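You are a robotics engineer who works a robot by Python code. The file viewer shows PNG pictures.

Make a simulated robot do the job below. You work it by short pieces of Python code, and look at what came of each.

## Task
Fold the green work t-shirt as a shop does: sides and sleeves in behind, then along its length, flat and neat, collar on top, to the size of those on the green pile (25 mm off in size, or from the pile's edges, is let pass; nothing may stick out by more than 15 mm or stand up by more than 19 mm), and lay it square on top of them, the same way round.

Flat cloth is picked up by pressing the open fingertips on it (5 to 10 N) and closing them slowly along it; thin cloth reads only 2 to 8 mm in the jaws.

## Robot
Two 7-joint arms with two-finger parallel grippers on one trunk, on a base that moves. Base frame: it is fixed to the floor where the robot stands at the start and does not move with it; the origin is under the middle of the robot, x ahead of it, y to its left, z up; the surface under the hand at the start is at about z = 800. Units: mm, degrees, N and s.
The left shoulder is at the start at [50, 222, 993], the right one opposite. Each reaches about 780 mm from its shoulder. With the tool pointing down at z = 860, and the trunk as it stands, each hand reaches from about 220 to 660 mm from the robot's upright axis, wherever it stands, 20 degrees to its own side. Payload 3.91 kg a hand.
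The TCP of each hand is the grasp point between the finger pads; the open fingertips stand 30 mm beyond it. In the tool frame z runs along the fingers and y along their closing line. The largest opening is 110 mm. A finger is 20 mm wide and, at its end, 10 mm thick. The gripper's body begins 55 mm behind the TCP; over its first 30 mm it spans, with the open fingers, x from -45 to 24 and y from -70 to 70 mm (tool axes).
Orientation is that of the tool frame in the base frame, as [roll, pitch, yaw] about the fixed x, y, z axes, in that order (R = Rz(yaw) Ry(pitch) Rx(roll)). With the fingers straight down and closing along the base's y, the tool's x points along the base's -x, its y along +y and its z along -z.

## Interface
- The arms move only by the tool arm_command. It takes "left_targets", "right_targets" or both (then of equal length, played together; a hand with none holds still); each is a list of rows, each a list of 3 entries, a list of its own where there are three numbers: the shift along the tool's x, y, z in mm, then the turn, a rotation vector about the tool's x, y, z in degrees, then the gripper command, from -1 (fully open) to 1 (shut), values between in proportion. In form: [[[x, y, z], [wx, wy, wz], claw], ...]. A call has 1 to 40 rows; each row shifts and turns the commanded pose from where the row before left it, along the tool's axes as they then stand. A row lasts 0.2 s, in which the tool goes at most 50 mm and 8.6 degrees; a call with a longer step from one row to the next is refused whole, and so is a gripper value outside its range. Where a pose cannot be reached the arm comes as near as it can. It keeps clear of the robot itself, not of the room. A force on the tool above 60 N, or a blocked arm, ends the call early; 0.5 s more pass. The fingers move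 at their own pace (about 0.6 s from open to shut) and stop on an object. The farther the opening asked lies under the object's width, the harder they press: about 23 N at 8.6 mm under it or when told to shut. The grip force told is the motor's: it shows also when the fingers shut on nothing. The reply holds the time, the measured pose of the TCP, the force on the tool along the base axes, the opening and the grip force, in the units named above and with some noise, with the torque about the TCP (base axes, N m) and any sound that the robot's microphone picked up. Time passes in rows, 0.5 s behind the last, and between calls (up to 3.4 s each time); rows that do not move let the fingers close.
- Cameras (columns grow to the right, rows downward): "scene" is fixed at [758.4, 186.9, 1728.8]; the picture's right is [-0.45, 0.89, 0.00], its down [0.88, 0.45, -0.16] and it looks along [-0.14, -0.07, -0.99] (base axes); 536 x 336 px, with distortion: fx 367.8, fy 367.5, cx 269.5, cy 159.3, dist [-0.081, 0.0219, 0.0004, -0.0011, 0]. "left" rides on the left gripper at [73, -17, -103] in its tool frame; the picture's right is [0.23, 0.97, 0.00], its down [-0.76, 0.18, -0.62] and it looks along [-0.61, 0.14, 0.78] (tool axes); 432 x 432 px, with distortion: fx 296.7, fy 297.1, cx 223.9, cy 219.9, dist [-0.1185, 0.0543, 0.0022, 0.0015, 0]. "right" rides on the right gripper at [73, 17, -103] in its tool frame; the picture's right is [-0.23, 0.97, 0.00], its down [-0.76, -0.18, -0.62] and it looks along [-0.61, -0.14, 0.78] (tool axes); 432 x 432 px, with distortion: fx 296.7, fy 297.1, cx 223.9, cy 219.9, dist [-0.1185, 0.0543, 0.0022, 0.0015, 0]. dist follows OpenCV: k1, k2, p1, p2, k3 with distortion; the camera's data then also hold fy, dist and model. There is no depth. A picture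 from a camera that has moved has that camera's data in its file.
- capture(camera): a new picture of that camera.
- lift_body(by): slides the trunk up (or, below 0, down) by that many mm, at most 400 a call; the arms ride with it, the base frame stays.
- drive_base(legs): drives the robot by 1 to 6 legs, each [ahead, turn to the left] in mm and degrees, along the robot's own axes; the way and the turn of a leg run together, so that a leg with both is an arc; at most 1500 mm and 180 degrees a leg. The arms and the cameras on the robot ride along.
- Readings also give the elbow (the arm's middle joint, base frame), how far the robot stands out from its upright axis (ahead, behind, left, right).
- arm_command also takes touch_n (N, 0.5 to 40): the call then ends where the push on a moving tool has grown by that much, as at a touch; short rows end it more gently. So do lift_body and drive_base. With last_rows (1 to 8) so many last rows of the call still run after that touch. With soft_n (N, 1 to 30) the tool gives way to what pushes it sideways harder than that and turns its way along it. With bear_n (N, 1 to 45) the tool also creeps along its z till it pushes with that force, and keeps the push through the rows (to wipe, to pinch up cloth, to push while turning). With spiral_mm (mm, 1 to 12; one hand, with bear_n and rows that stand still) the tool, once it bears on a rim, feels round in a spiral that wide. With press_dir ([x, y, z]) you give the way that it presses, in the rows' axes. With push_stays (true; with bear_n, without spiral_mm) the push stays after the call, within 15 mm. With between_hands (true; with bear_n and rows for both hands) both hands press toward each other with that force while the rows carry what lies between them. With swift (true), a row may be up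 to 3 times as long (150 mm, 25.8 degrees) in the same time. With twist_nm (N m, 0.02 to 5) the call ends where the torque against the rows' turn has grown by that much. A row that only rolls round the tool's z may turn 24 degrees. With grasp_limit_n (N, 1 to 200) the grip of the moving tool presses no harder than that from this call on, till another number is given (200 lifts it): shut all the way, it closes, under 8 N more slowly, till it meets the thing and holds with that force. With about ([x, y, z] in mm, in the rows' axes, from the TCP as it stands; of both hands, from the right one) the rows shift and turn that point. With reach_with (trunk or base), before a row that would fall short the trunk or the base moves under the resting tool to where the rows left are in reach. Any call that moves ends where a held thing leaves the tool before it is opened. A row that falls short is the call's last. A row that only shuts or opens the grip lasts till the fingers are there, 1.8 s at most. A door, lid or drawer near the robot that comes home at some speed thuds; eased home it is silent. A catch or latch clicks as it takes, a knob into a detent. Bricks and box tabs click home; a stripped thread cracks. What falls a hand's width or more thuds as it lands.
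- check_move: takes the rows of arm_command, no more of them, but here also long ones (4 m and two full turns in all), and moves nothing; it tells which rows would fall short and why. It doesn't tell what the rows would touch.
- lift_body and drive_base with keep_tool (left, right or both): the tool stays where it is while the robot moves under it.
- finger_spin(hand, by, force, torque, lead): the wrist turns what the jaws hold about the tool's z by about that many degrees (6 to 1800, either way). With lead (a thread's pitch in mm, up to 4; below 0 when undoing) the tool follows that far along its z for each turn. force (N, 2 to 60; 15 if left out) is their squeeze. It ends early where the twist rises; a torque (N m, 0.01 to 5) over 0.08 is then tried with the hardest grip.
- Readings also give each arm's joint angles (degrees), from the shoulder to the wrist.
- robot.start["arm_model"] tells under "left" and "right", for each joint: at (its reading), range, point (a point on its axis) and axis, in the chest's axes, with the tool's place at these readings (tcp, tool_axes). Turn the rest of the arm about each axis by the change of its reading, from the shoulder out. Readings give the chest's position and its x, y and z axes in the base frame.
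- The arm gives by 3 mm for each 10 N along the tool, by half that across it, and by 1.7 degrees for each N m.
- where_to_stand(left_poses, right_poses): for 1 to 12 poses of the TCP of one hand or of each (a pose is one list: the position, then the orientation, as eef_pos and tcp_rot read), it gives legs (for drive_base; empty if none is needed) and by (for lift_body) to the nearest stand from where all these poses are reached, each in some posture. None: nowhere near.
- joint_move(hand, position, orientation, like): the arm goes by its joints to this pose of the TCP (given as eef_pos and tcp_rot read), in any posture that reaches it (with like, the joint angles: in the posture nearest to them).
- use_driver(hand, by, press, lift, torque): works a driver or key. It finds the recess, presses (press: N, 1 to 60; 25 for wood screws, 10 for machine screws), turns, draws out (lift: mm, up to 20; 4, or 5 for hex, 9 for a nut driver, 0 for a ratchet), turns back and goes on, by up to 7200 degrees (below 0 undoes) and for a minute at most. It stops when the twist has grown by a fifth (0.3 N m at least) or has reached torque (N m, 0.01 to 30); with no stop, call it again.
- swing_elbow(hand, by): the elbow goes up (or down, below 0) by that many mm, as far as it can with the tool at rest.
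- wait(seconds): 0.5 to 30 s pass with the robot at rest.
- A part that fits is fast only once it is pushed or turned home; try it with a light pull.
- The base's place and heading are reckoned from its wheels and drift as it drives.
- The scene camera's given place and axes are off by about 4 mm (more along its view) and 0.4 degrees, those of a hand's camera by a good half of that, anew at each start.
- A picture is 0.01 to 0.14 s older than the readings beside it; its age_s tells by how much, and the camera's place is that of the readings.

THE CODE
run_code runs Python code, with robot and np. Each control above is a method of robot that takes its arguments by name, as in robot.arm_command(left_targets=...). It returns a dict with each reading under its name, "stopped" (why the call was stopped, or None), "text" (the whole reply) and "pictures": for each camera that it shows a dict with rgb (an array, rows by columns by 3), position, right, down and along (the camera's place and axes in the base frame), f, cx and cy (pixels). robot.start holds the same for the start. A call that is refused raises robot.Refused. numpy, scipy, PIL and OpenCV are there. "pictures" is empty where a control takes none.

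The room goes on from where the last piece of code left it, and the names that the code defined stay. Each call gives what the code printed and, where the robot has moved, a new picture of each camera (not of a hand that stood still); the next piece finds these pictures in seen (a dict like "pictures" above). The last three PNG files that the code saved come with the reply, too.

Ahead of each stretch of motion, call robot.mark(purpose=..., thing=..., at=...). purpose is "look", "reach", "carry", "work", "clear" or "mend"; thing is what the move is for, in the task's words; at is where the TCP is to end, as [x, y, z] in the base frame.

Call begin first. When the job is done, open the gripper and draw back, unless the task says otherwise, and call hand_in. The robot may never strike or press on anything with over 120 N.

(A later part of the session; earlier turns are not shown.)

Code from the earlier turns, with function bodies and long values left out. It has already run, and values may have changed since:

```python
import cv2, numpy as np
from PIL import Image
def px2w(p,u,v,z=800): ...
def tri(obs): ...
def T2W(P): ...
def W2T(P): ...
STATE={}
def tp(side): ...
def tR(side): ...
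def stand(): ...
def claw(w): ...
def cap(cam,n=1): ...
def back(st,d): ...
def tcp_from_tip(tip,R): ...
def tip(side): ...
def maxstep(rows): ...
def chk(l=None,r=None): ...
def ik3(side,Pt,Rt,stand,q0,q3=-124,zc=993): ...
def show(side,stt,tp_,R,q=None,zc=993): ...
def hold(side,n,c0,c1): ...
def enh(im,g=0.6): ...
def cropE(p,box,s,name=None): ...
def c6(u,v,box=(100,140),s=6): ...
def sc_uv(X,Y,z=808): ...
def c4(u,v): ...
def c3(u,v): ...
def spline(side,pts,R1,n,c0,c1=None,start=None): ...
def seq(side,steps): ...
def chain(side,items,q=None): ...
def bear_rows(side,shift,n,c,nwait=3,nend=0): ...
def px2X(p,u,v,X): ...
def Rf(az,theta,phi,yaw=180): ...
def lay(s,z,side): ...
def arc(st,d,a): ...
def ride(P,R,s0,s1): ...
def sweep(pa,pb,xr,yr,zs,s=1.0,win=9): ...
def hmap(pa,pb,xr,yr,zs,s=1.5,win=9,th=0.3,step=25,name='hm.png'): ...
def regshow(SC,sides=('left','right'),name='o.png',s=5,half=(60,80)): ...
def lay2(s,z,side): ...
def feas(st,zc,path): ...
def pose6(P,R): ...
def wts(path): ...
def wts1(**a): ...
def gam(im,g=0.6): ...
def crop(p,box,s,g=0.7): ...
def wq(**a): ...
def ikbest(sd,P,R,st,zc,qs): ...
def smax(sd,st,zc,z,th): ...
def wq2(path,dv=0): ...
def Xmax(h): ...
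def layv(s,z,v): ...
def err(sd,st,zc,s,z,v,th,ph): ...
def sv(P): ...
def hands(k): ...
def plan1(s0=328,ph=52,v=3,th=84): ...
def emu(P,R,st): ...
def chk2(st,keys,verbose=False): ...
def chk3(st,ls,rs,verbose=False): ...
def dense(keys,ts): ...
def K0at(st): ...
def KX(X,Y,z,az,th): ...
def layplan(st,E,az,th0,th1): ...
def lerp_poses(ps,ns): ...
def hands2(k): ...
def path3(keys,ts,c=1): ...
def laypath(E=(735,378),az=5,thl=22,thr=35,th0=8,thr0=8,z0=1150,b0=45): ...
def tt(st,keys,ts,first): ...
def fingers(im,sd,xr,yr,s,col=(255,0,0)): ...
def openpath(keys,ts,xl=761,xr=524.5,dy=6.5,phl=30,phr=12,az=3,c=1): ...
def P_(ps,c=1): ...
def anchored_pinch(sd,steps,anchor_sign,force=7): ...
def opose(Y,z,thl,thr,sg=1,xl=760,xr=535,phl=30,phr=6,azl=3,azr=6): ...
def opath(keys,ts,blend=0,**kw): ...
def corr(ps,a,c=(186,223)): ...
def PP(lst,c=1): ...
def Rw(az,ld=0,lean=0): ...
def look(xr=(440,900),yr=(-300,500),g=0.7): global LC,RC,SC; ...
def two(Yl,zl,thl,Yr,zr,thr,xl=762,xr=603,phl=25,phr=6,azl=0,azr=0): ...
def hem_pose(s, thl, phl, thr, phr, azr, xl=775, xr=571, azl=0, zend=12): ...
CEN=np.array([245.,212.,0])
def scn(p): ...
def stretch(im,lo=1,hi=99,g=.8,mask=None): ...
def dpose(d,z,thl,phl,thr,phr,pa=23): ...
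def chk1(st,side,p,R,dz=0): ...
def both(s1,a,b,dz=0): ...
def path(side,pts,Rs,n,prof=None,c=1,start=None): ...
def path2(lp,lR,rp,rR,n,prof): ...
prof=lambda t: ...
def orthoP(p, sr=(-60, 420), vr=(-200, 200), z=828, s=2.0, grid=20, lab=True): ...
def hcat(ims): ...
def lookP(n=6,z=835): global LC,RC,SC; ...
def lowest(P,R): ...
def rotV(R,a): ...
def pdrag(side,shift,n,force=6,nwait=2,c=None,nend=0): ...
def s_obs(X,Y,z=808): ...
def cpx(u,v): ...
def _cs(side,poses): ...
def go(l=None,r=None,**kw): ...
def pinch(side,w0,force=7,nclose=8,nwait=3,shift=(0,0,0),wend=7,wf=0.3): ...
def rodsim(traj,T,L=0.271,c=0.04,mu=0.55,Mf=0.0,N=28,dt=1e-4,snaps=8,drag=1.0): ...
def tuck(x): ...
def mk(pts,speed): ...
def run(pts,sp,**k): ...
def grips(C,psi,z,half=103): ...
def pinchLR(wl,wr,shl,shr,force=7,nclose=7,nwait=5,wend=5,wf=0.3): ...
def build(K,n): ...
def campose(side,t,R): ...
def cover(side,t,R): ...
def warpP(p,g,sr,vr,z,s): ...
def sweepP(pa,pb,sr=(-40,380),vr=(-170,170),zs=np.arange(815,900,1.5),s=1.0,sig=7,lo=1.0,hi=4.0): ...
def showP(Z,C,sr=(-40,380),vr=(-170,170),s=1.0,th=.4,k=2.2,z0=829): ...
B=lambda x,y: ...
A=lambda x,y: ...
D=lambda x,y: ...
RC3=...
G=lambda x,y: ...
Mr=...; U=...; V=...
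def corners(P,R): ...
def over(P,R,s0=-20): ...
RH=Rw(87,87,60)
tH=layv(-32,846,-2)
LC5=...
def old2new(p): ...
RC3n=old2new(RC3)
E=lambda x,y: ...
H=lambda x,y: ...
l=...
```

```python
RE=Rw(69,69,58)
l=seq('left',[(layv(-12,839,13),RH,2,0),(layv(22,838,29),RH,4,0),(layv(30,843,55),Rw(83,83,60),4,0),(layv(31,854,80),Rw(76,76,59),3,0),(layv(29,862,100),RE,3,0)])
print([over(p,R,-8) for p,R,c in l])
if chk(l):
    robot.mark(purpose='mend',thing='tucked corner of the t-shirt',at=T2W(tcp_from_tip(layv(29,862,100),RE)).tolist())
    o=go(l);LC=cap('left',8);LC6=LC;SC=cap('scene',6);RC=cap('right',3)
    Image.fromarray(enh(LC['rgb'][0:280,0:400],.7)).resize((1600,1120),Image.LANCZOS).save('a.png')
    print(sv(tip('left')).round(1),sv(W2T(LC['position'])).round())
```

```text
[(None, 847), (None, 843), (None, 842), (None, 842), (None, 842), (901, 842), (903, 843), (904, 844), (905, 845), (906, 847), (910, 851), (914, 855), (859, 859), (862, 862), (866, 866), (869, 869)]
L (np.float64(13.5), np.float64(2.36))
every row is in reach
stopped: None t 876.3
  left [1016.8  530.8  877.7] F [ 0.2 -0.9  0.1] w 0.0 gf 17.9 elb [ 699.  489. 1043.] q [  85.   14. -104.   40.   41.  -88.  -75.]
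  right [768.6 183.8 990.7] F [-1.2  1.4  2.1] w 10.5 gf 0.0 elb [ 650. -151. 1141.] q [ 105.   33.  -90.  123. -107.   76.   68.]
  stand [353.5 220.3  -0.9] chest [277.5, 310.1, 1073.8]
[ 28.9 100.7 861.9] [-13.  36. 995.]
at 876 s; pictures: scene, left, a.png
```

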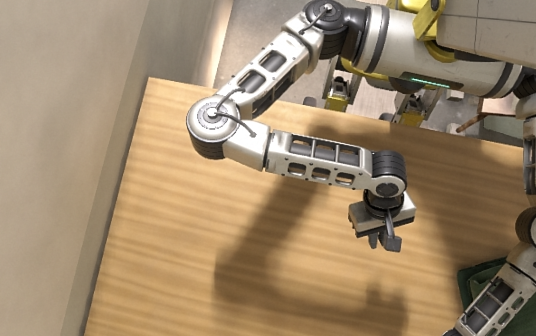

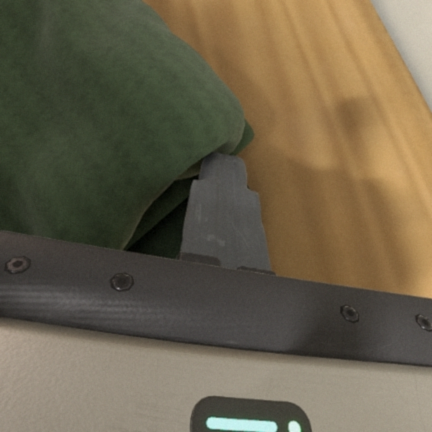

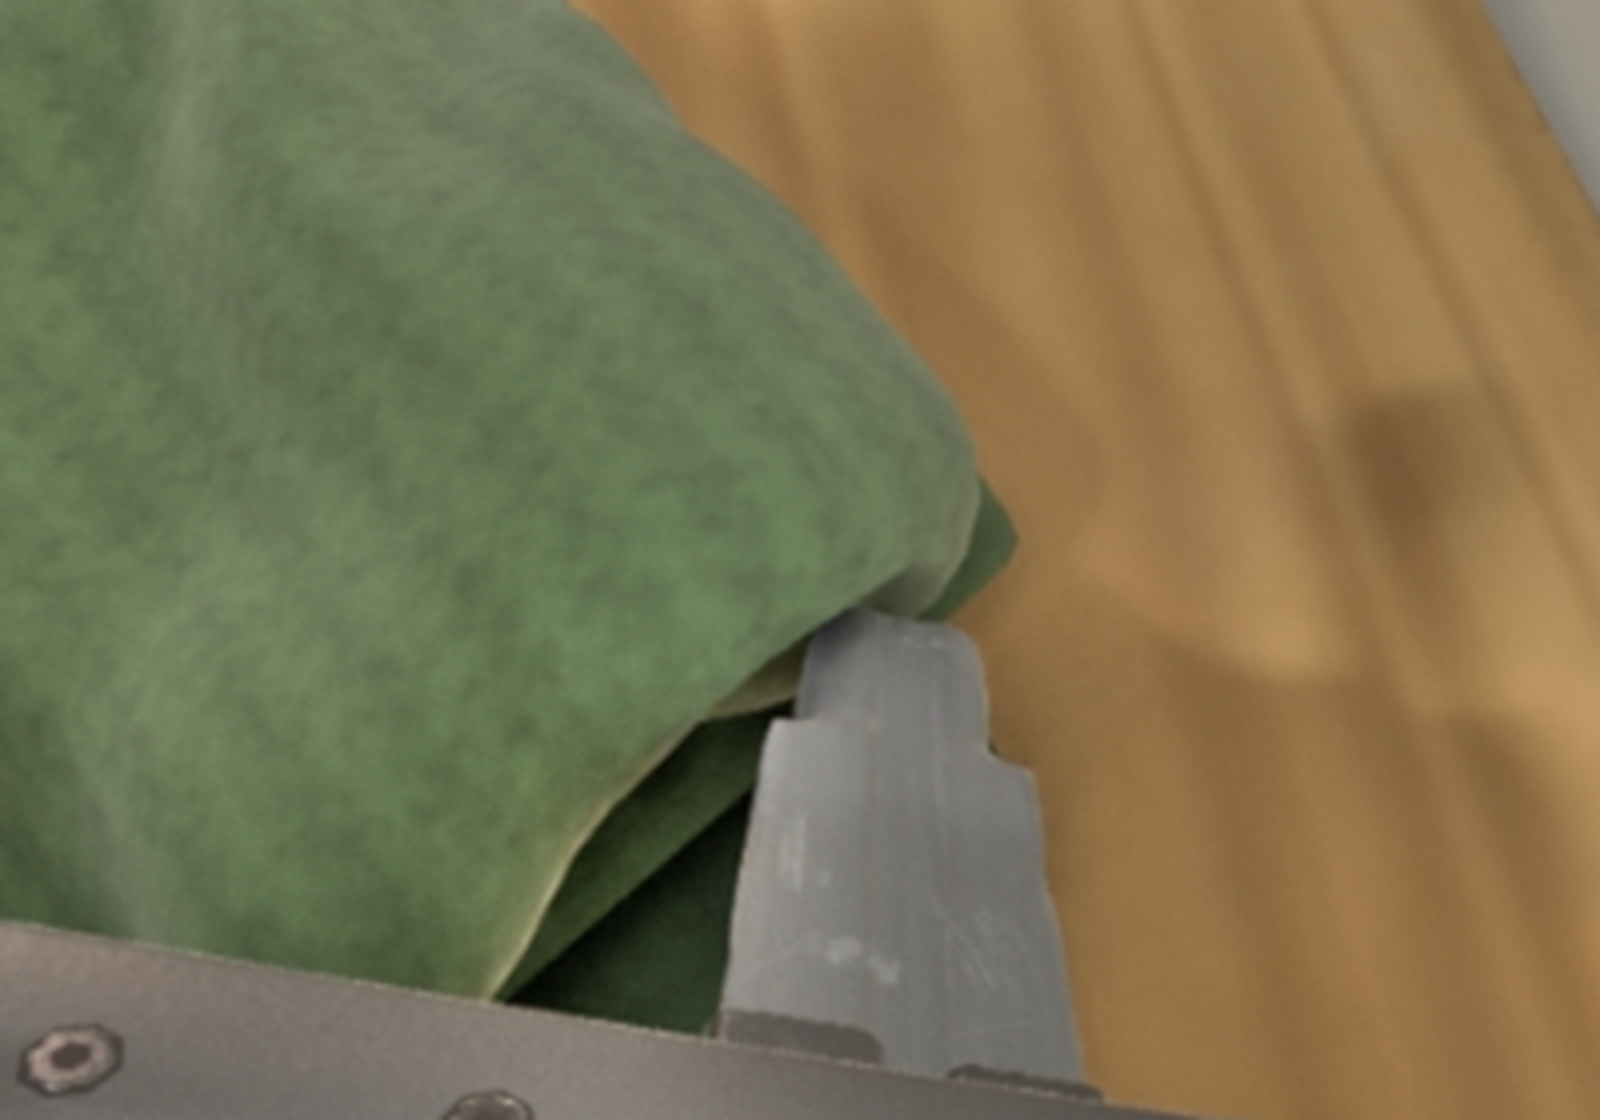

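```python
LC=cap('left',16);LC6=LC;RC=cap('right',8)
Image.fromarray(hcat([gam(orthoP(scn(SC),sr=(-80,240),vr=(-200,100),z=835,s=2.6),.6),gam(orthoP(LC,sr=(-30,170),vr=(-10,185),z=865,s=4,grid=10),.6)])).save('a.png')
Image.fromarray(enh(LC['rgb'][90:260,110:290],.5)).resize((1260,1190),Image.LANCZOS).save('b.png')
Image.fromarray(gam(RC['rgb'],.6)).resize((864,864),Image.LANCZOS).save('c.png')
```

```text
at 876 s; pictures: a.png, b.png, c.png
```

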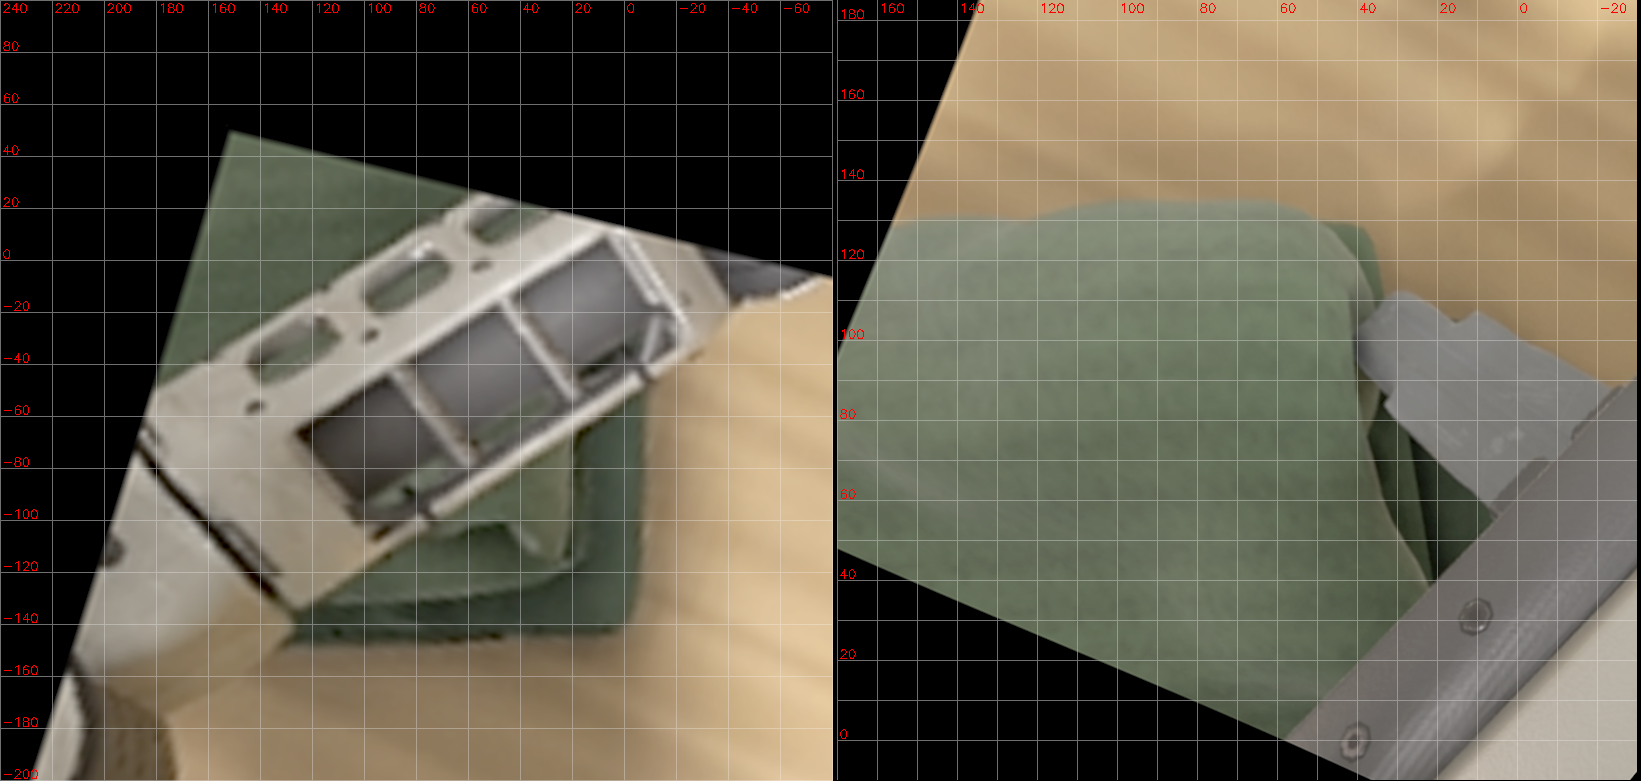

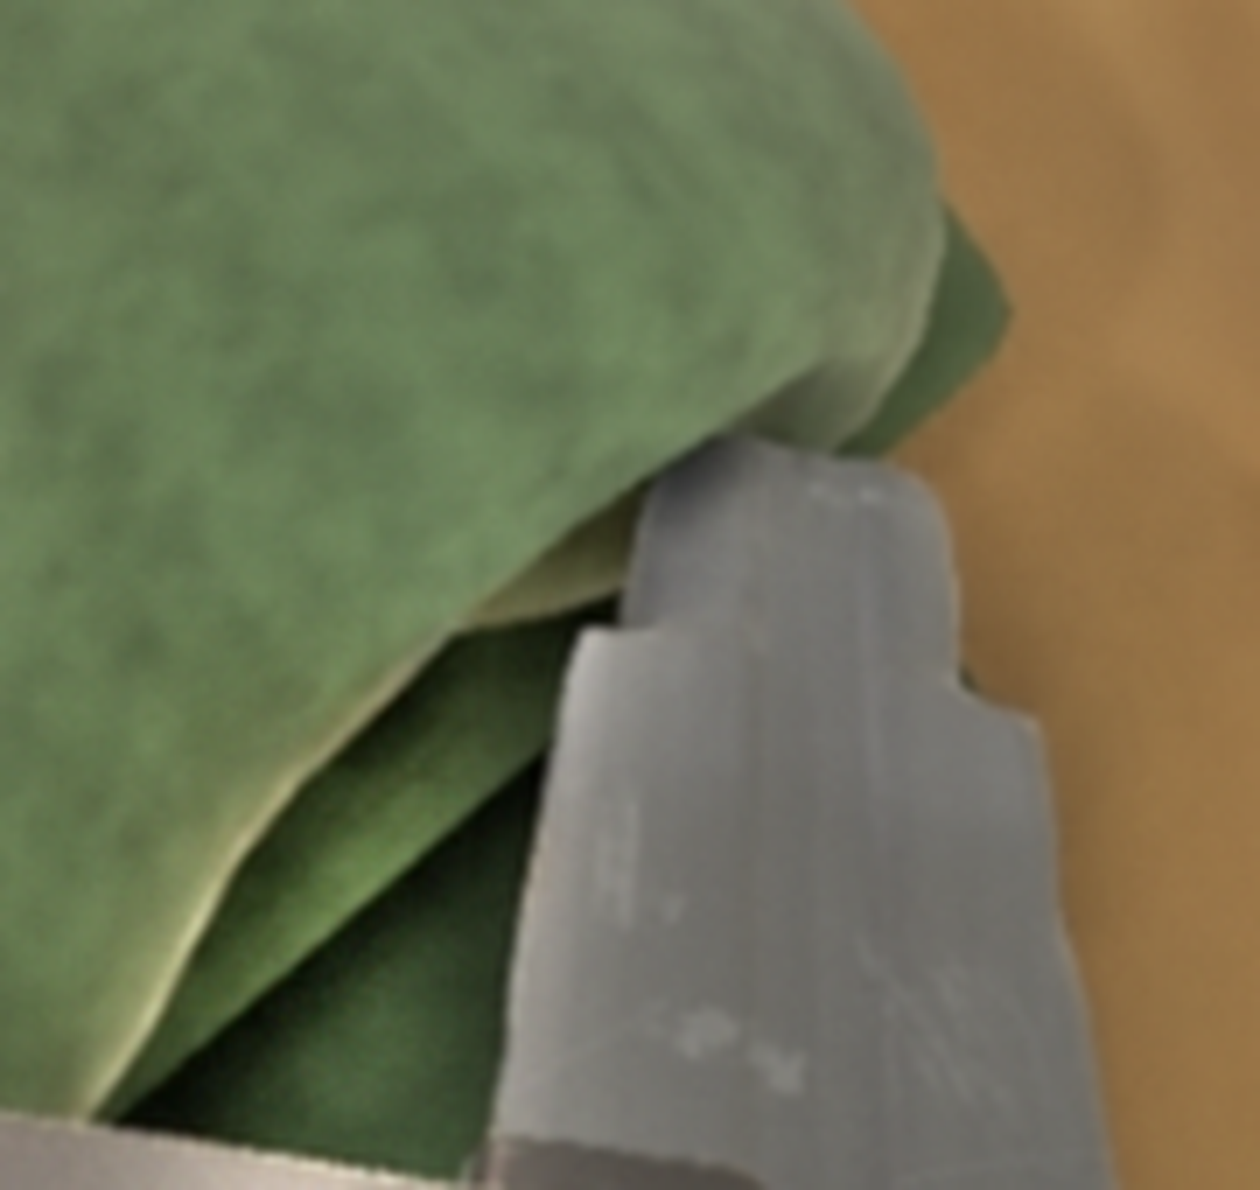

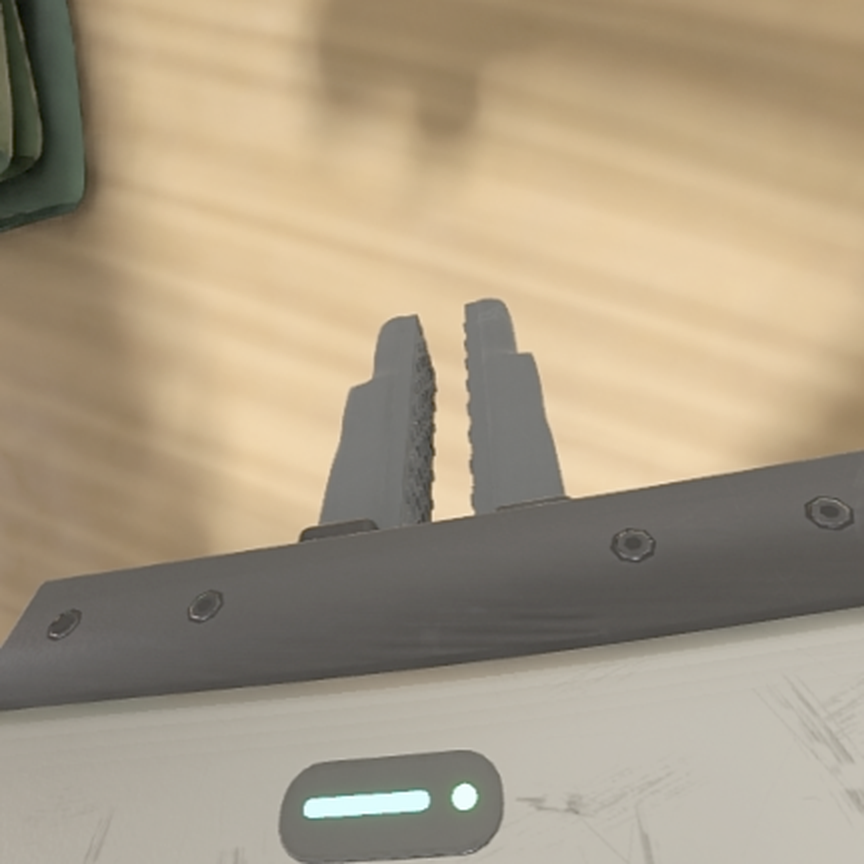

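```python
SC=cap('scene',16);RC=cap('right',16)
a=gam(orthoP(scn(SC),sr=(-40,160),vr=(-180,20),z=815,s=4,grid=10),.5)
b=gam(orthoP(RC,sr=(-40,160),vr=(-180,20),z=815,s=4,grid=10),.5)
Image.fromarray(hcat([a,b])).save('a.png')
Image.fromarray(enh(RC['rgb'][0:140,0:90],.5)).resize((810,1260),Image.LANCZOS).save('b.png')
print(sv(W2T(RC['position'])).round())
H=lambda x,y:(LC6,110+x/7-.5,90+y/7-.5)
for nm,(x,y),zz in [('corner',(1012,312),(810,825)),('edge',(550,745),(810,825)),('edge',(110,1115),(810,825)),('low edge',(968,678),(805,815))]:
    print(nm,[tuple(sv(W2T(px2w(*H(x,y),z))).round().astype(int).tolist()) for z in zz])
```

```text
[-227. -279. 1117.]
corner [(60, 167, 810), (54, 156, 825)]
edge [(44, 94, 810), (40, 89, 825)]
edge [(36, 41, 810), (32, 41, 825)]
low edge [(29, 137, 805), (27, 132, 815)]
at 876 s; pictures: a.png, b.png
```

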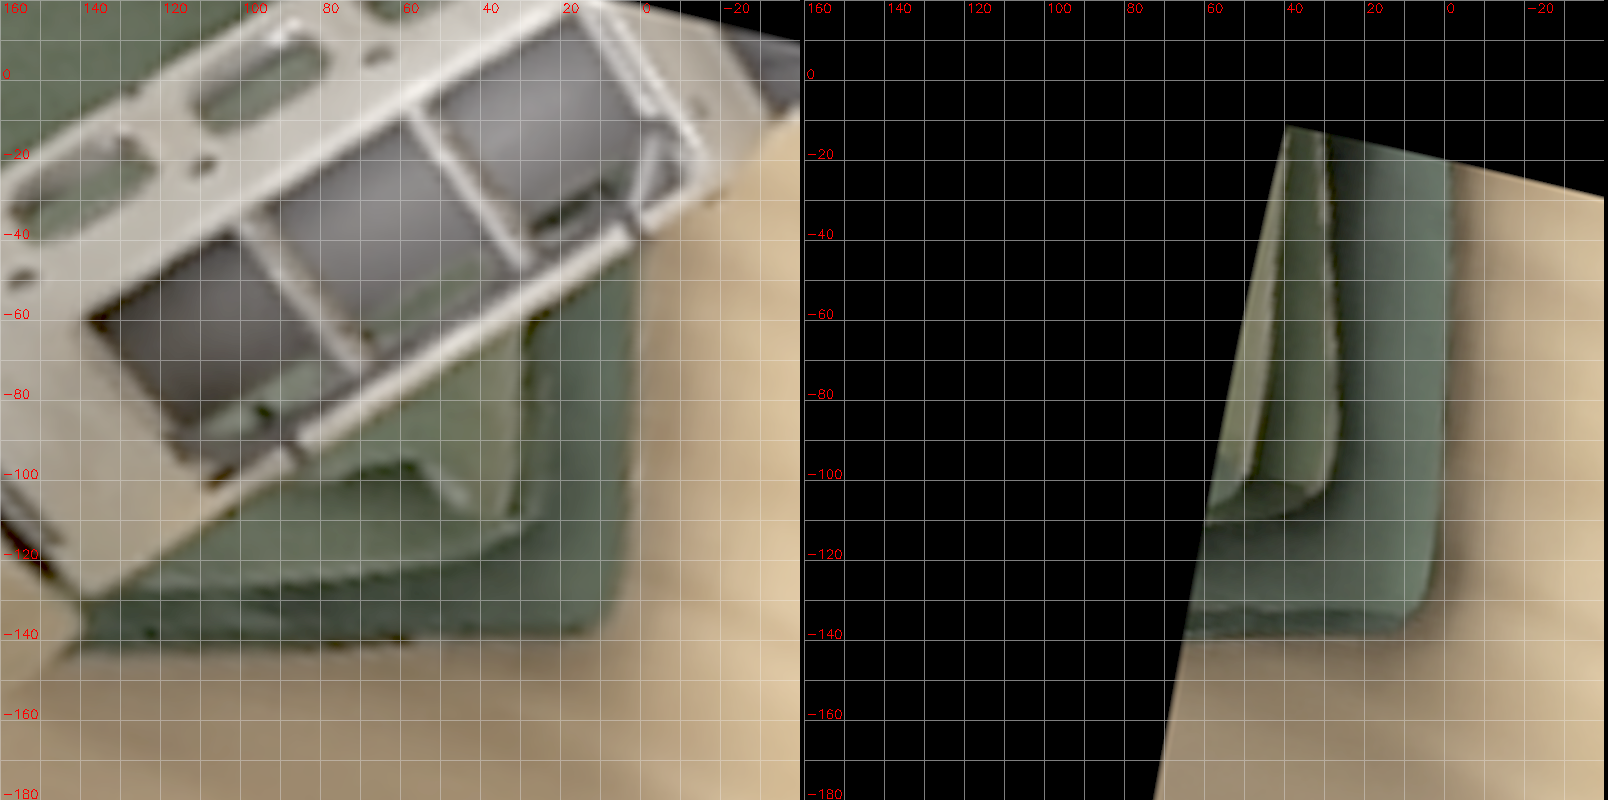

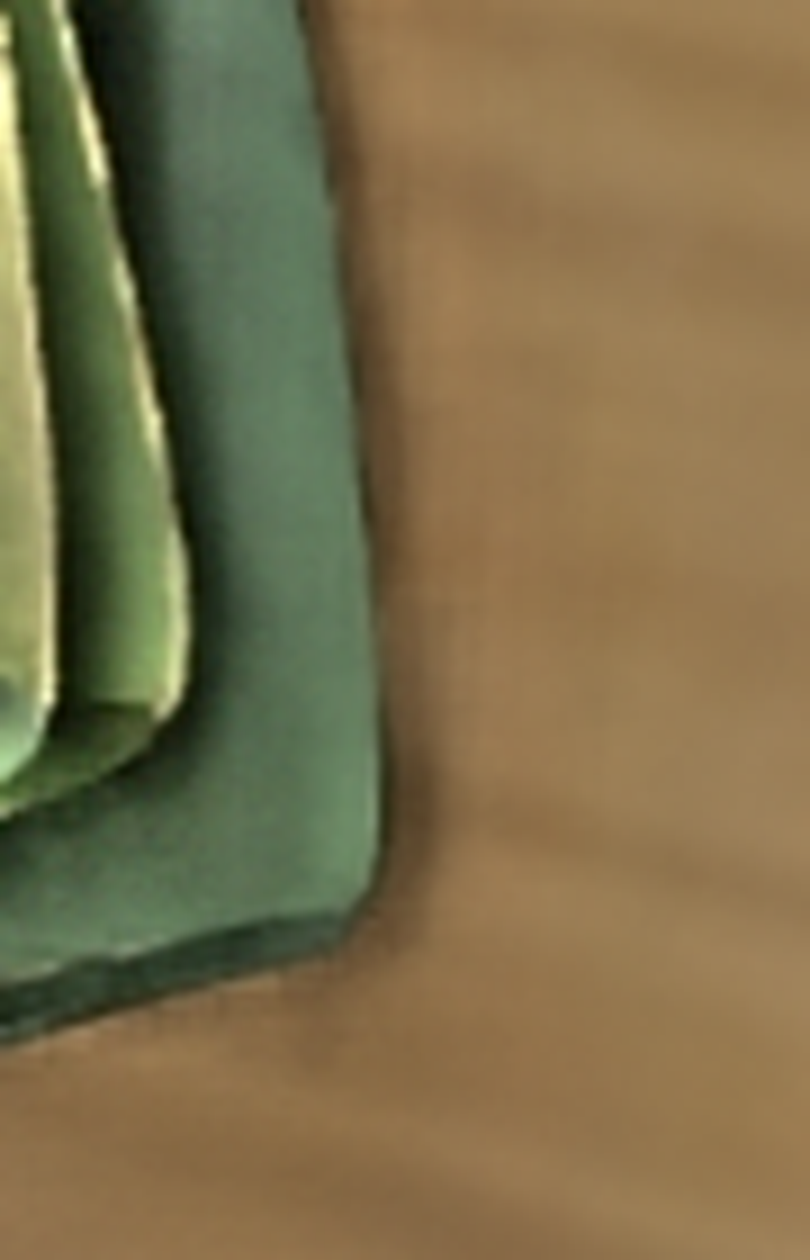

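```python
S1=stand()
for s,v,z in [(0,55,853),(58,78,849),(62,88,885),(60,125,880)]:
    print(s,v,z,[chk1(S1,'left',layv(s,z,v),Rw(az,ld,le))[0] for az,ld,le in [(85,85,68),(80,80,68),(75,75,68),(70,70,66),(85,85,74)]])
```

```text
0 55 853 [18.0, 0, 0, 0, 23.0]
58 78 849 [0, 0, 0, 0, 8.0]
62 88 885 [0, 0, 0, 0, 4.0]
60 125 880 [25.0, 17.0, 0, 0, 24.0]
at 876 s; pictures: scene
```

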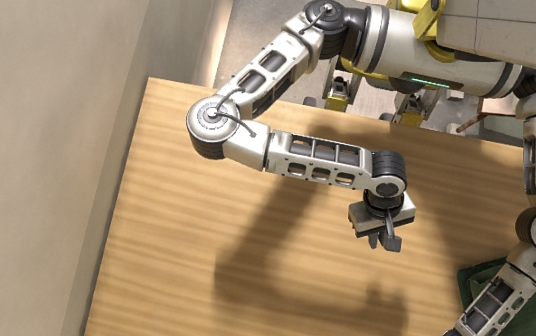

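```python
RK=Rw(80,80,68)
l=seq('left',[(layv(14,860,80),Rw(74,74,63),2,0),(layv(2,855,52),RK,3,0)])
print([over(p,R,-8) for p,R,c in l])
if chk(l):
    o=go(l);LC=cap('left',12);LC7=LC
    Image.fromarray(enh(LC['rgb'][0:250,0:400],.55)).resize((1600,1000),Image.LANCZOS).save('a.png')
    print(sv(tip('left')).round(1),sv(W2T(LC['position'])).round())
    Z,C=sweepP(LC6,LC7,sr=(-20,200),vr=(-40,170),s=1.5,sig=4,lo=.7,hi=3);Image.fromarray(showP(Z,C,sr=(-20,200),vr=(-40,170),s=1.5,th=.35,k=3.5)).save('b.png')
```

```text
[(864, 863), (920, 858), (916, 854), (None, 849), (None, 845)]
L (np.float64(13.4), np.float64(3.5))
every row is in reach
stopped: None t 877.7
  left [986.1 483.6 866.4] F [ 3.5  0.2 -0.5] w 0.0 gf 18.5 elb [ 697.  414. 1015.] q [  80.   -1. -107.   24.   37.  -98.  -68.]
  right [768.5 184.  990.7] F [-3.7  1.8  1.7] w 10.5 gf 0.0 elb [ 650. -151. 1141.] q [ 105.   33.  -90.  123. -107.   76.   68.]
  stand [353.4 220.4  -0.9] chest [277.4, 310.1, 1073.9]
[  2.5  51.4 855.1] [-69. -16. 974.]
at 878 s; pictures: scene, left, a.png, b.png
```

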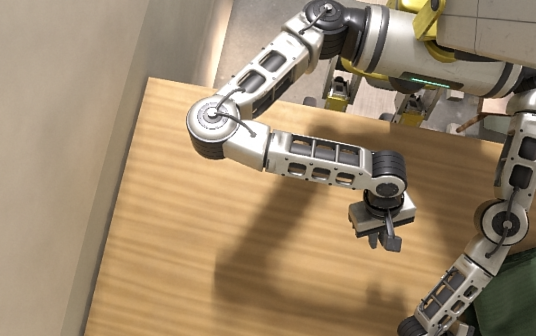

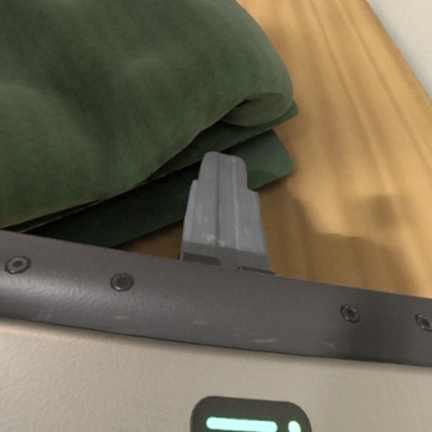

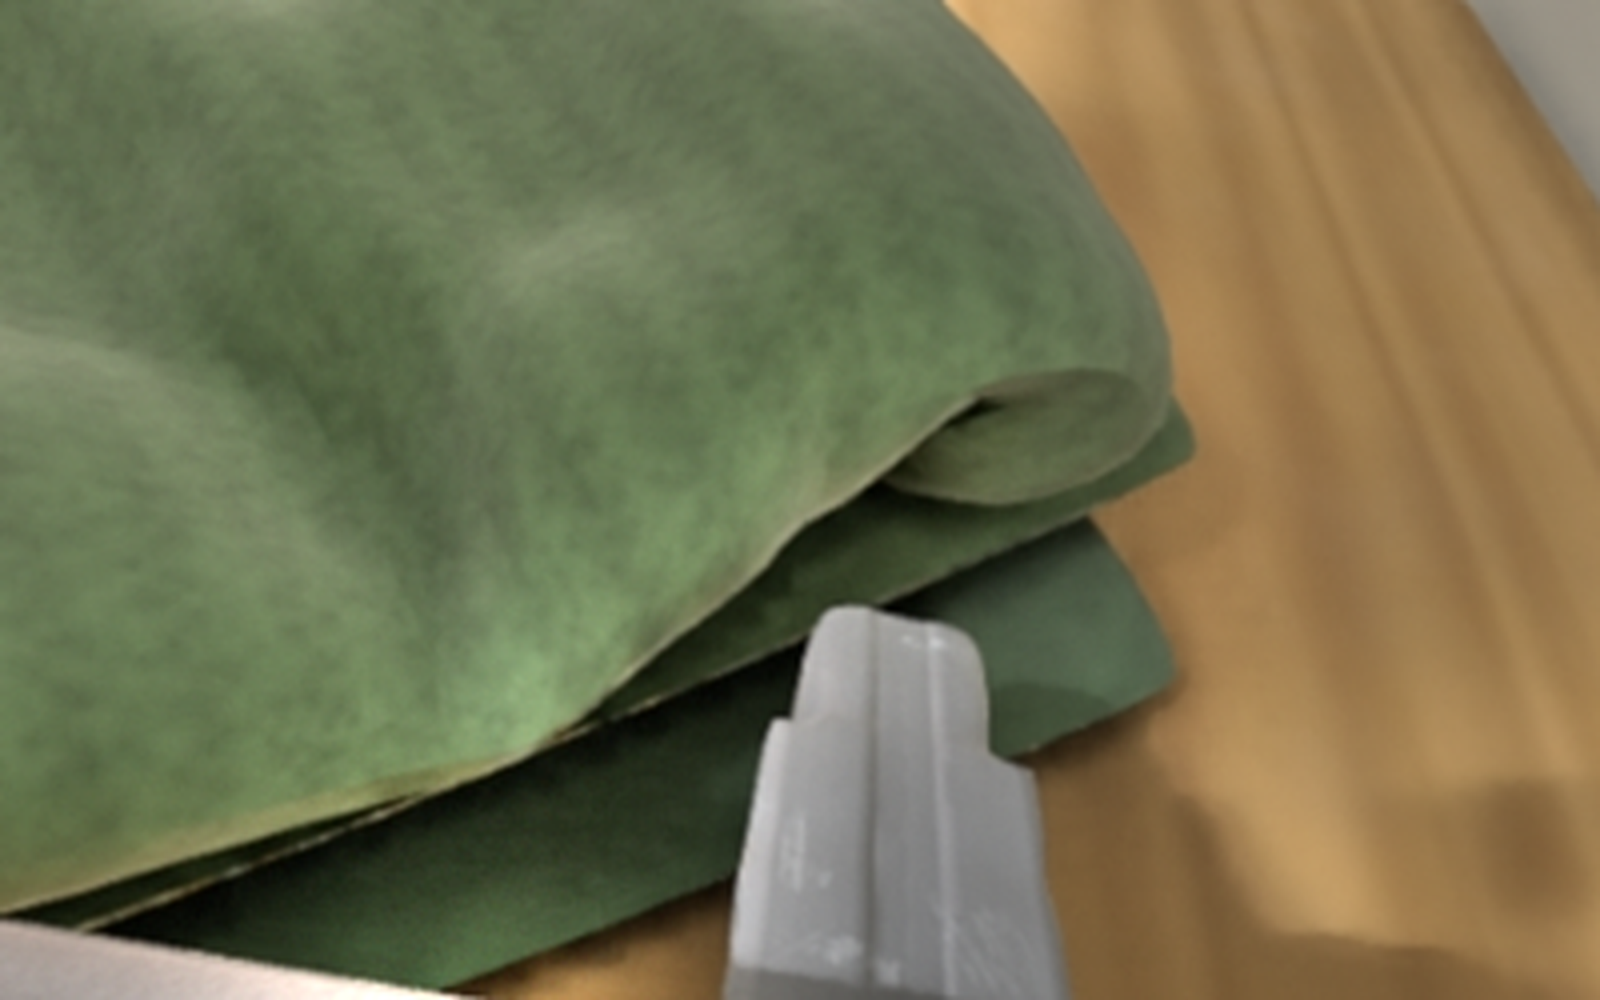

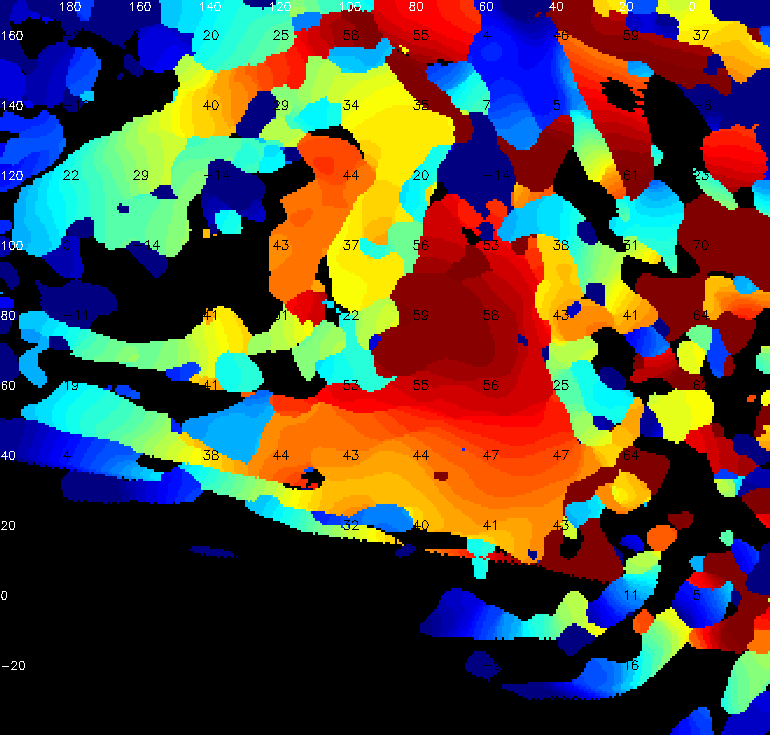

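```python
H=lambda x,y:(LC7,x/4-.5,y/4-.5)
for nm,(x,y),zz in [('edge',(805,520),(850,865)),('edge2',(650,655),(840,855)),('tip',(885,485),(832,845)),('hook bottom',(1010,503),(832,840)),('pucker',(990,402),(855,865)),('pile corner',(1195,450),(825,829)),('low corner',(1173,678),(805,812))]:
    print(nm,[tuple(sv(W2T(px2w(*H(x,y),z))).round().astype(int).tolist()) for z in zz])
l=seq('left',[(layv(25,849,60),RK,2,0),(layv(58,849,70),RK,4,0),(layv(68,868,80),RK,3,0),(layv(68,890,88),Rw(78,78,68),3,0)])
print([over(p,R,10) for p,R,c in l])
if chk(l):
    o=go(l,touch_n=6);LC=cap('left',10);LC8=LC;RC=cap('right',6)
    Image.fromarray(enh(LC['rgb'][0:250,0:400],.55)).resize((1600,1000),Image.LANCZOS).save('a.png')
    Image.fromarray(gam(orthoP(RC,sr=(-40,160),vr=(-180,20),z=815,s=4,grid=10),.5)).save('b.png')
    print(sv(tip('left')).round(1),sv(W2T(LC['position'])).round())
```

```text
edge [(39, 56, 850), (26, 47, 865)]
edge2 [(30, 29, 840), (19, 24, 855)]
tip [(58, 84, 832), (46, 75, 845)]
hook bottom [(48, 104, 832), (41, 97, 840)]
pucker [(50, 93, 855), (40, 84, 865)]
pile corner [(57, 158, 825), (54, 154, 829)]
low corner [(19, 136, 805), (15, 129, 812)]
[(None, 842), (None, 839), (903, 839), (903, 839), (903, 839), (839, 839), (845, 845), (852, 852), (858, 858), (865, 865), (873, 873), (880, 880)]
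L (np.float64(12.4), np.float64(0.67))
every row is in reach
stopped: None t 882.5
  left [994.3 559.  901.3] F [ 1.4 -2.4 -1.2] w 0.0 gf 18.2 elb [ 700.  490. 1046.] q [  86.   14. -109.   40.   38.  -97.  -70.]
  right [768.6 183.9 990.7] F [-2.9  2.   1.6] w 10.5 gf 0.0 elb [ 650. -151. 1140.] q [ 105.   33.  -90.  123. -107.   76.   68.]
  stand [353.5 220.3  -0.9] chest [277.5, 310.1, 1073.2]
[ 68.2  89.2 890.1] [  -2.   20. 1009.]
at 883 s; pictures: scene, left, a.png, b.png
```

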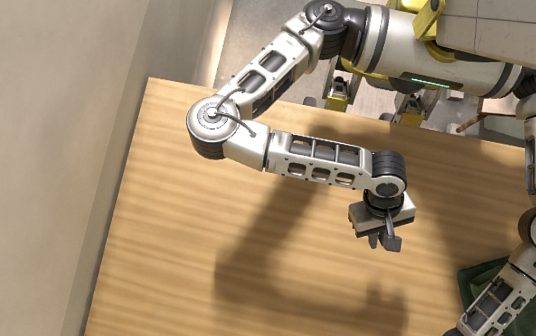

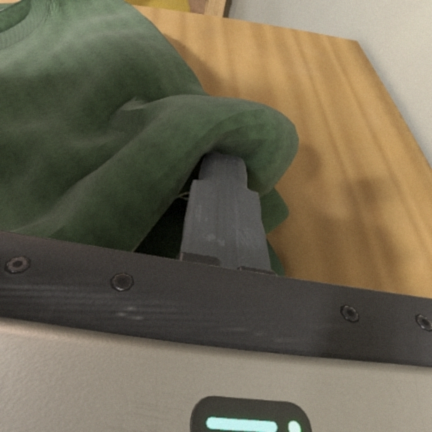

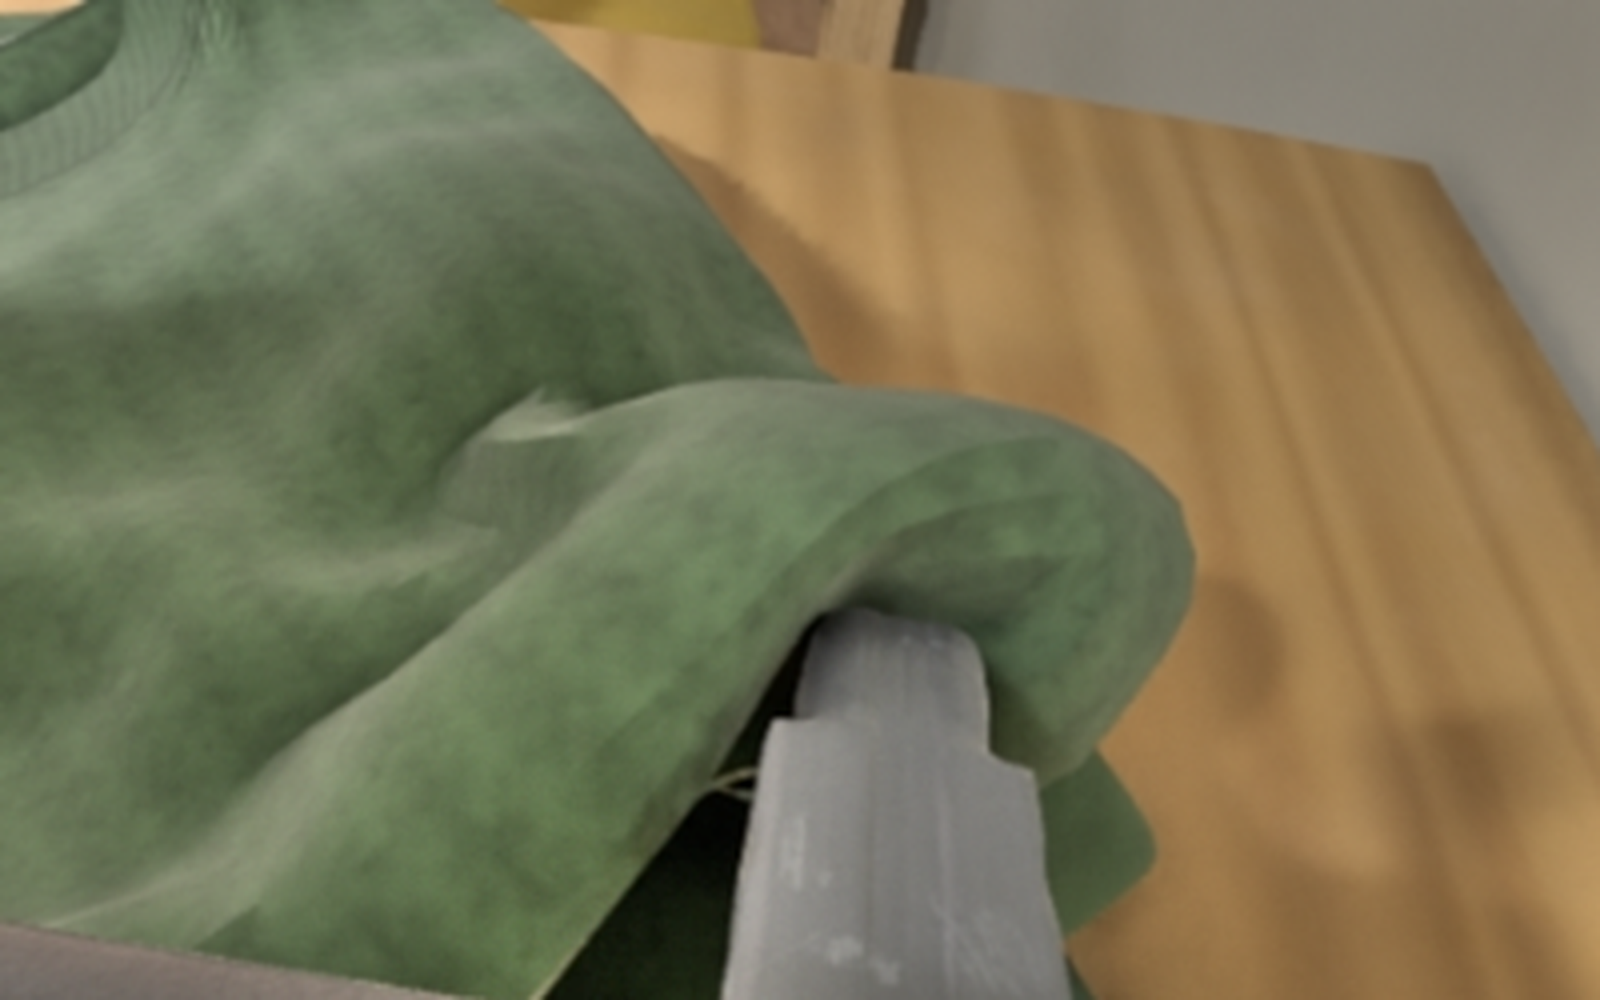

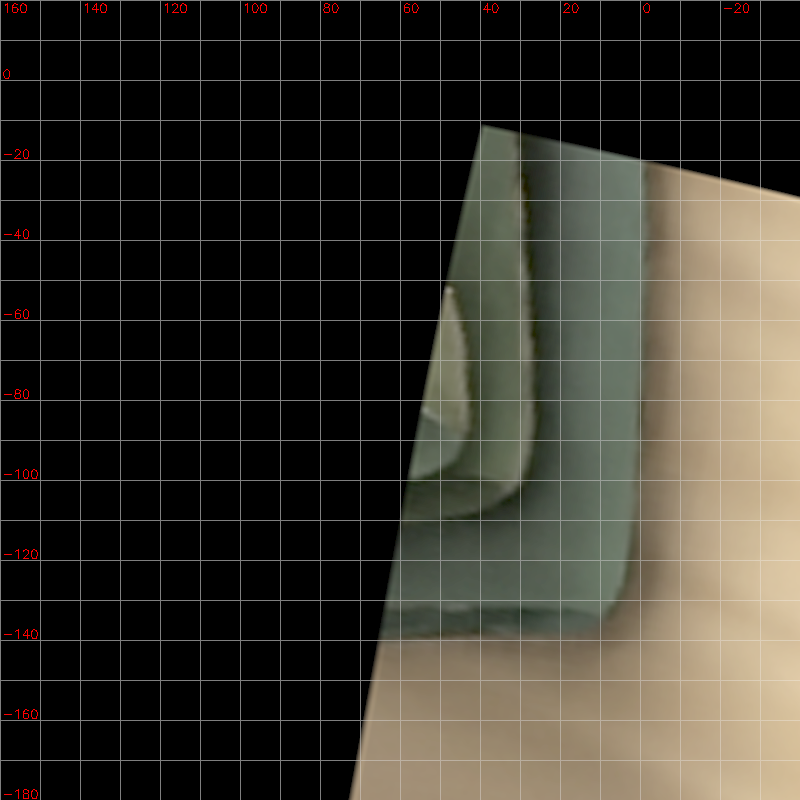

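```python
for az,le in [(50,58),(45,62),(55,62),(40,55)]:
    RA=Rw(az,az,le);tA=layv(36,862,-72)
    r=spline('right',[layv(-60,915,-200),layv(15,893,-100),tA],RA,14,claw(11),claw(11))
    r2=r+seq('right',[])+[(tcp_from_tip(layv(36,848,-72),RA),RA,claw(11)),(tcp_from_tip(layv(34,848,-110),RA),RA,claw(11))]
    print(az,le,over(*r2[-2][:2]),over(*r2[-1][:2]),(tA-165*RA[:,2]).round(),(tA-133*RA[:,2]+73*RA[:,0]).round());chk(None,r2)
print('left wrist',(tip('left')-165*tR('left')[:,2]).round())
```

```text
50 58 (913, 855) (None, 855) [774. 386. 949.] [817. 437. 994.]
R (np.float64(38.1), np.float64(2.85))
right hand would fall short: row 12, 13, 14, 15 (row 12: the arm would meet the other arm; short by 6.0 mm and 1.0 degrees; another posture of the arm reaches the last pose; with reach_with the robot looks for a place from which the rows are in reach)
45 62 (909, 848) (None, 848) [761. 390. 939.] [805. 435. 989.]
R (np.float64(38.1), np.float64(2.84))
right hand would fall short: row 13, 14, 15 (row 13: the arm would meet the other arm; short by 21.0 mm and 2.0 degrees; another posture of the arm reaches the last pose; with reach_with the robot looks for a place from which the rows are in reach)
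55 62 (848, 848) (None, 848) [781. 374. 939.] [817. 425. 989.]
R (np.float64(38.1), np.float64(3.39))
right hand would fall short: row 13, 14, 15 (row 13: the arm would meet the other arm; short by 18.0 mm and 2.0 degrees; another posture of the arm reaches the last pose; with reach_with the robot looks for a place from which the rows are in reach)
40 55 (916, 860) (916, 860) [761. 407. 957.] [813. 450. 998.]
R (np.float64(38.1), np.float64(2.11))
right hand would fall short: row 12, 13, 14, 15 (row 12: the arm would meet the other arm; short by 12.0 mm and 1.0 degrees; the last pose is in reach with the trunk moved by 50.0 mm; with reach_with the robot looks for a place from which the rows are in reach)
left wrist [969. 436. 952.]
at 883 s; pictures: scene
```

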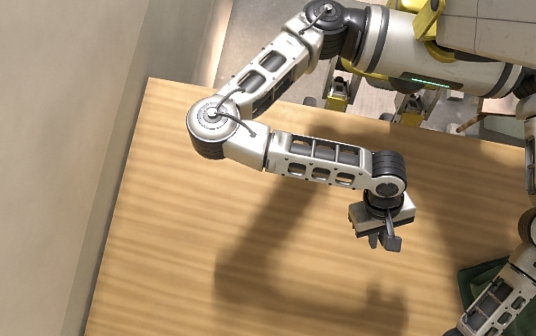

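```python
def segd(P,A,B): 
    t=np.clip((P-A)@(B-A)/((B-A)@(B-A)),0,1);return np.linalg.norm(P-A-t*(B-A))
El=W2T(STATE['left_elbow']);Wl=tip('left')-165*tR('left')[:,2]
res=[]
for ld in (40,55,70,85):
  for le in (45,55,65):
    for az in range(-40,181,20):
        R=Rw(az,ld,le);t=layv(34,850,-78);P=tcp_from_tip(t,R);cam=P+R@np.array([73,17,-103]);o1=over(P,R,-15)
        if (o1[0] is not None and o1[0]<872) or o1[1]<822 or cam[2]<870: continue
        d=min(segd(cam,El,Wl)-20,min(segd(P+R@np.array([x,y,z]),El,Wl) for x in(-30,24) for y in(-70,70) for z in(-60,-110)),segd(t-165*R[:,2],El,Wl)-45)
        dl=min(np.linalg.norm(cam-(tp('left')+tR('left')@np.array([x,y,z]))) for x in(-30,24) for y in(-70,0,70) for z in(-60,-110))
        res.append((round(d),round(dl),ld,le,az,o1))
res.sort(reverse=True)
for x in res[:14]: print(x,chk1(stand(),'right',layv(34,850,-78),Rw(x[4],x[2],x[3])))
```

```text
(57, 120, 40, 65, 20, (906, 826)) (0, '')
(53, 109, 55, 65, 40, (907, 830)) (0, '')
(47, 99, 70, 65, 60, (913, 835)) (9.0, 'the arm would meet the other')
(44, 98, 55, 55, 20, (915, 836)) (12.0, 'the arm would meet the other')
(42, 90, 70, 55, 20, (933, 831)) (20.0, 'the arm would meet the other')
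(41, 122, 70, 65, -20, (918, 822)) (0, '')
(41, 116, 55, 65, 60, (908, 840)) (0, '')
(41, 108, 70, 65, 80, (902, 835)) (0, '')
(41, 85, 85, 65, 60, (919, 822)) (30.0, 'the arm would meet the other')
(40, 160, 70, 65, 160, (886, 822)) (0, '')
(40, 123, 40, 65, 40, (908, 845)) (0, '')
(40, 100, 85, 65, 100, (899, 830)) (15.0, 'the arm would meet the other')
(38, 90, 85, 65, 80, (910, 840)) (25.0, 'the arm would meet the other')
(37, 126, 55, 65, 80, (906, 822)) (0, '')
at 883 s; pictures: scene
```

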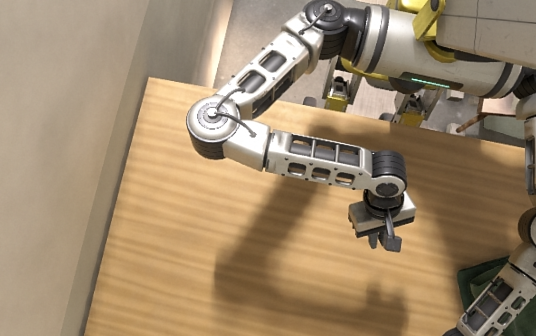

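```python
for az,ld,le in [(22,40,65),(30,40,66),(28,36,66),(20,32,66)]:
    RA=Rw(az,ld,le);tA=layv(32,862,-82)
    r=spline('right',[layv(-50,905,-215),layv(22,884,-118),tA],RA,14,claw(11),claw(5))
    r2=r+[(tcp_from_tip(layv(32,848,-82),RA),RA,claw(5)),(tcp_from_tip(layv(30,848,-115),RA),RA,claw(5))]
    print(az,ld,le,over(*r2[-2][:2]),over(*r2[-1][:2]),(tA-165*RA[:,2]).round(),(tA-133*RA[:,2]+73*RA[:,0]).round());chk(None,r2)
```

```text
22 40 65 (905, 826) (None, 826) [742. 390. 932.] [801. 410. 981.]
R (np.float64(33.1), np.float64(2.83))
every row is in reach
30 40 66 (904, 831) (None, 831) [741. 389. 929.] [794. 417. 982.]
R (np.float64(33.1), np.float64(2.82))
every row is in reach
28 36 66 (904, 833) (None, 833) [735. 397. 929.] [788. 424. 982.]
R (np.float64(33.1), np.float64(2.75))
every row is in reach
20 32 66 (897, 829) (None, 829) [729. 406. 929.] [786. 424. 981.]
R (np.float64(33.1), np.float64(2.79))
every row is in reach
at 883 s; pictures: scene
```

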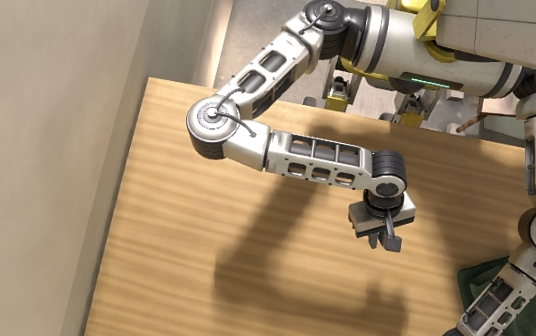

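```python
RA=Rw(30,40,66);tA=layv(33,858,-80)
r=spline('right',[layv(-50,905,-215),layv(22,884,-118),tA],RA,14,claw(11),claw(5))
if chk(None,r):
    robot.mark(purpose='mend',thing='near fold corner of the t-shirt',at=T2W(tcp_from_tip(layv(30,848,-110),RA)).tolist())
    o=go(None,r)
    if o['stopped'] is None:
        o=pdrag('right',-V*30-U*3,7,force=6,nwait=5,c=claw(5),nend=1)
    print(sv(tip('right')).round(1))
    LC=cap('left',8);RC=cap('right',8);SC=cap('scene',4)
    Image.fromarray(np.hstack([gam(LC['rgb'],.6),gam(RC['rgb'],.55)])).resize((1728,864),Image.LANCZOS).save('a.png')
    Image.fromarray(gam(orthoP(RC,sr=(-60,200),vr=(-170,90),z=829,s=3.5,grid=10),.5)).save('b.png')
```

```text
R (np.float64(29.3), np.float64(2.82))
every row is in reach
stopped: None t 886.2
  left [994.3 558.8 901. ] F [ 1.  -2.2 -0.8] w 0.0 gf 18.1 elb [ 699.  492. 1045.] q [  86.   14. -108.   40.   37.  -97.  -71.]
  right [836.3 470.3 869.9] F [-4.4  2.1  2.1] w 3.9 gf 0.1 elb [ 682.   90. 1052.] q [  87.  -16. -112.   75. -164.   46.  107.]
  stand [353.4 220.4  -0.9] chest [277.5, 310.1, 1072.8]
stopped: None t 889.0
  left [994.2 558.7 901. ] F [ 1.1 -2.1 -0.8] w 0.0 gf 18.4 elb [ 699.  492. 1045.] q [  86.   14. -108.   40.   37.  -97.  -71.]
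  right [810.4 455.2 861.4] F [-3.6  2.9  1.6] w 3.9 gf 0.1 elb [ 682.   90. 1077.] q [  93.  -16. -119.   83. -165.   50.  119.]
  stand [353.4 220.4  -0.9] chest [277.5, 310.1, 1072.7]
[  29.9 -110.4  849.2]
at 890 s; pictures: scene, right, a.png, b.png
```

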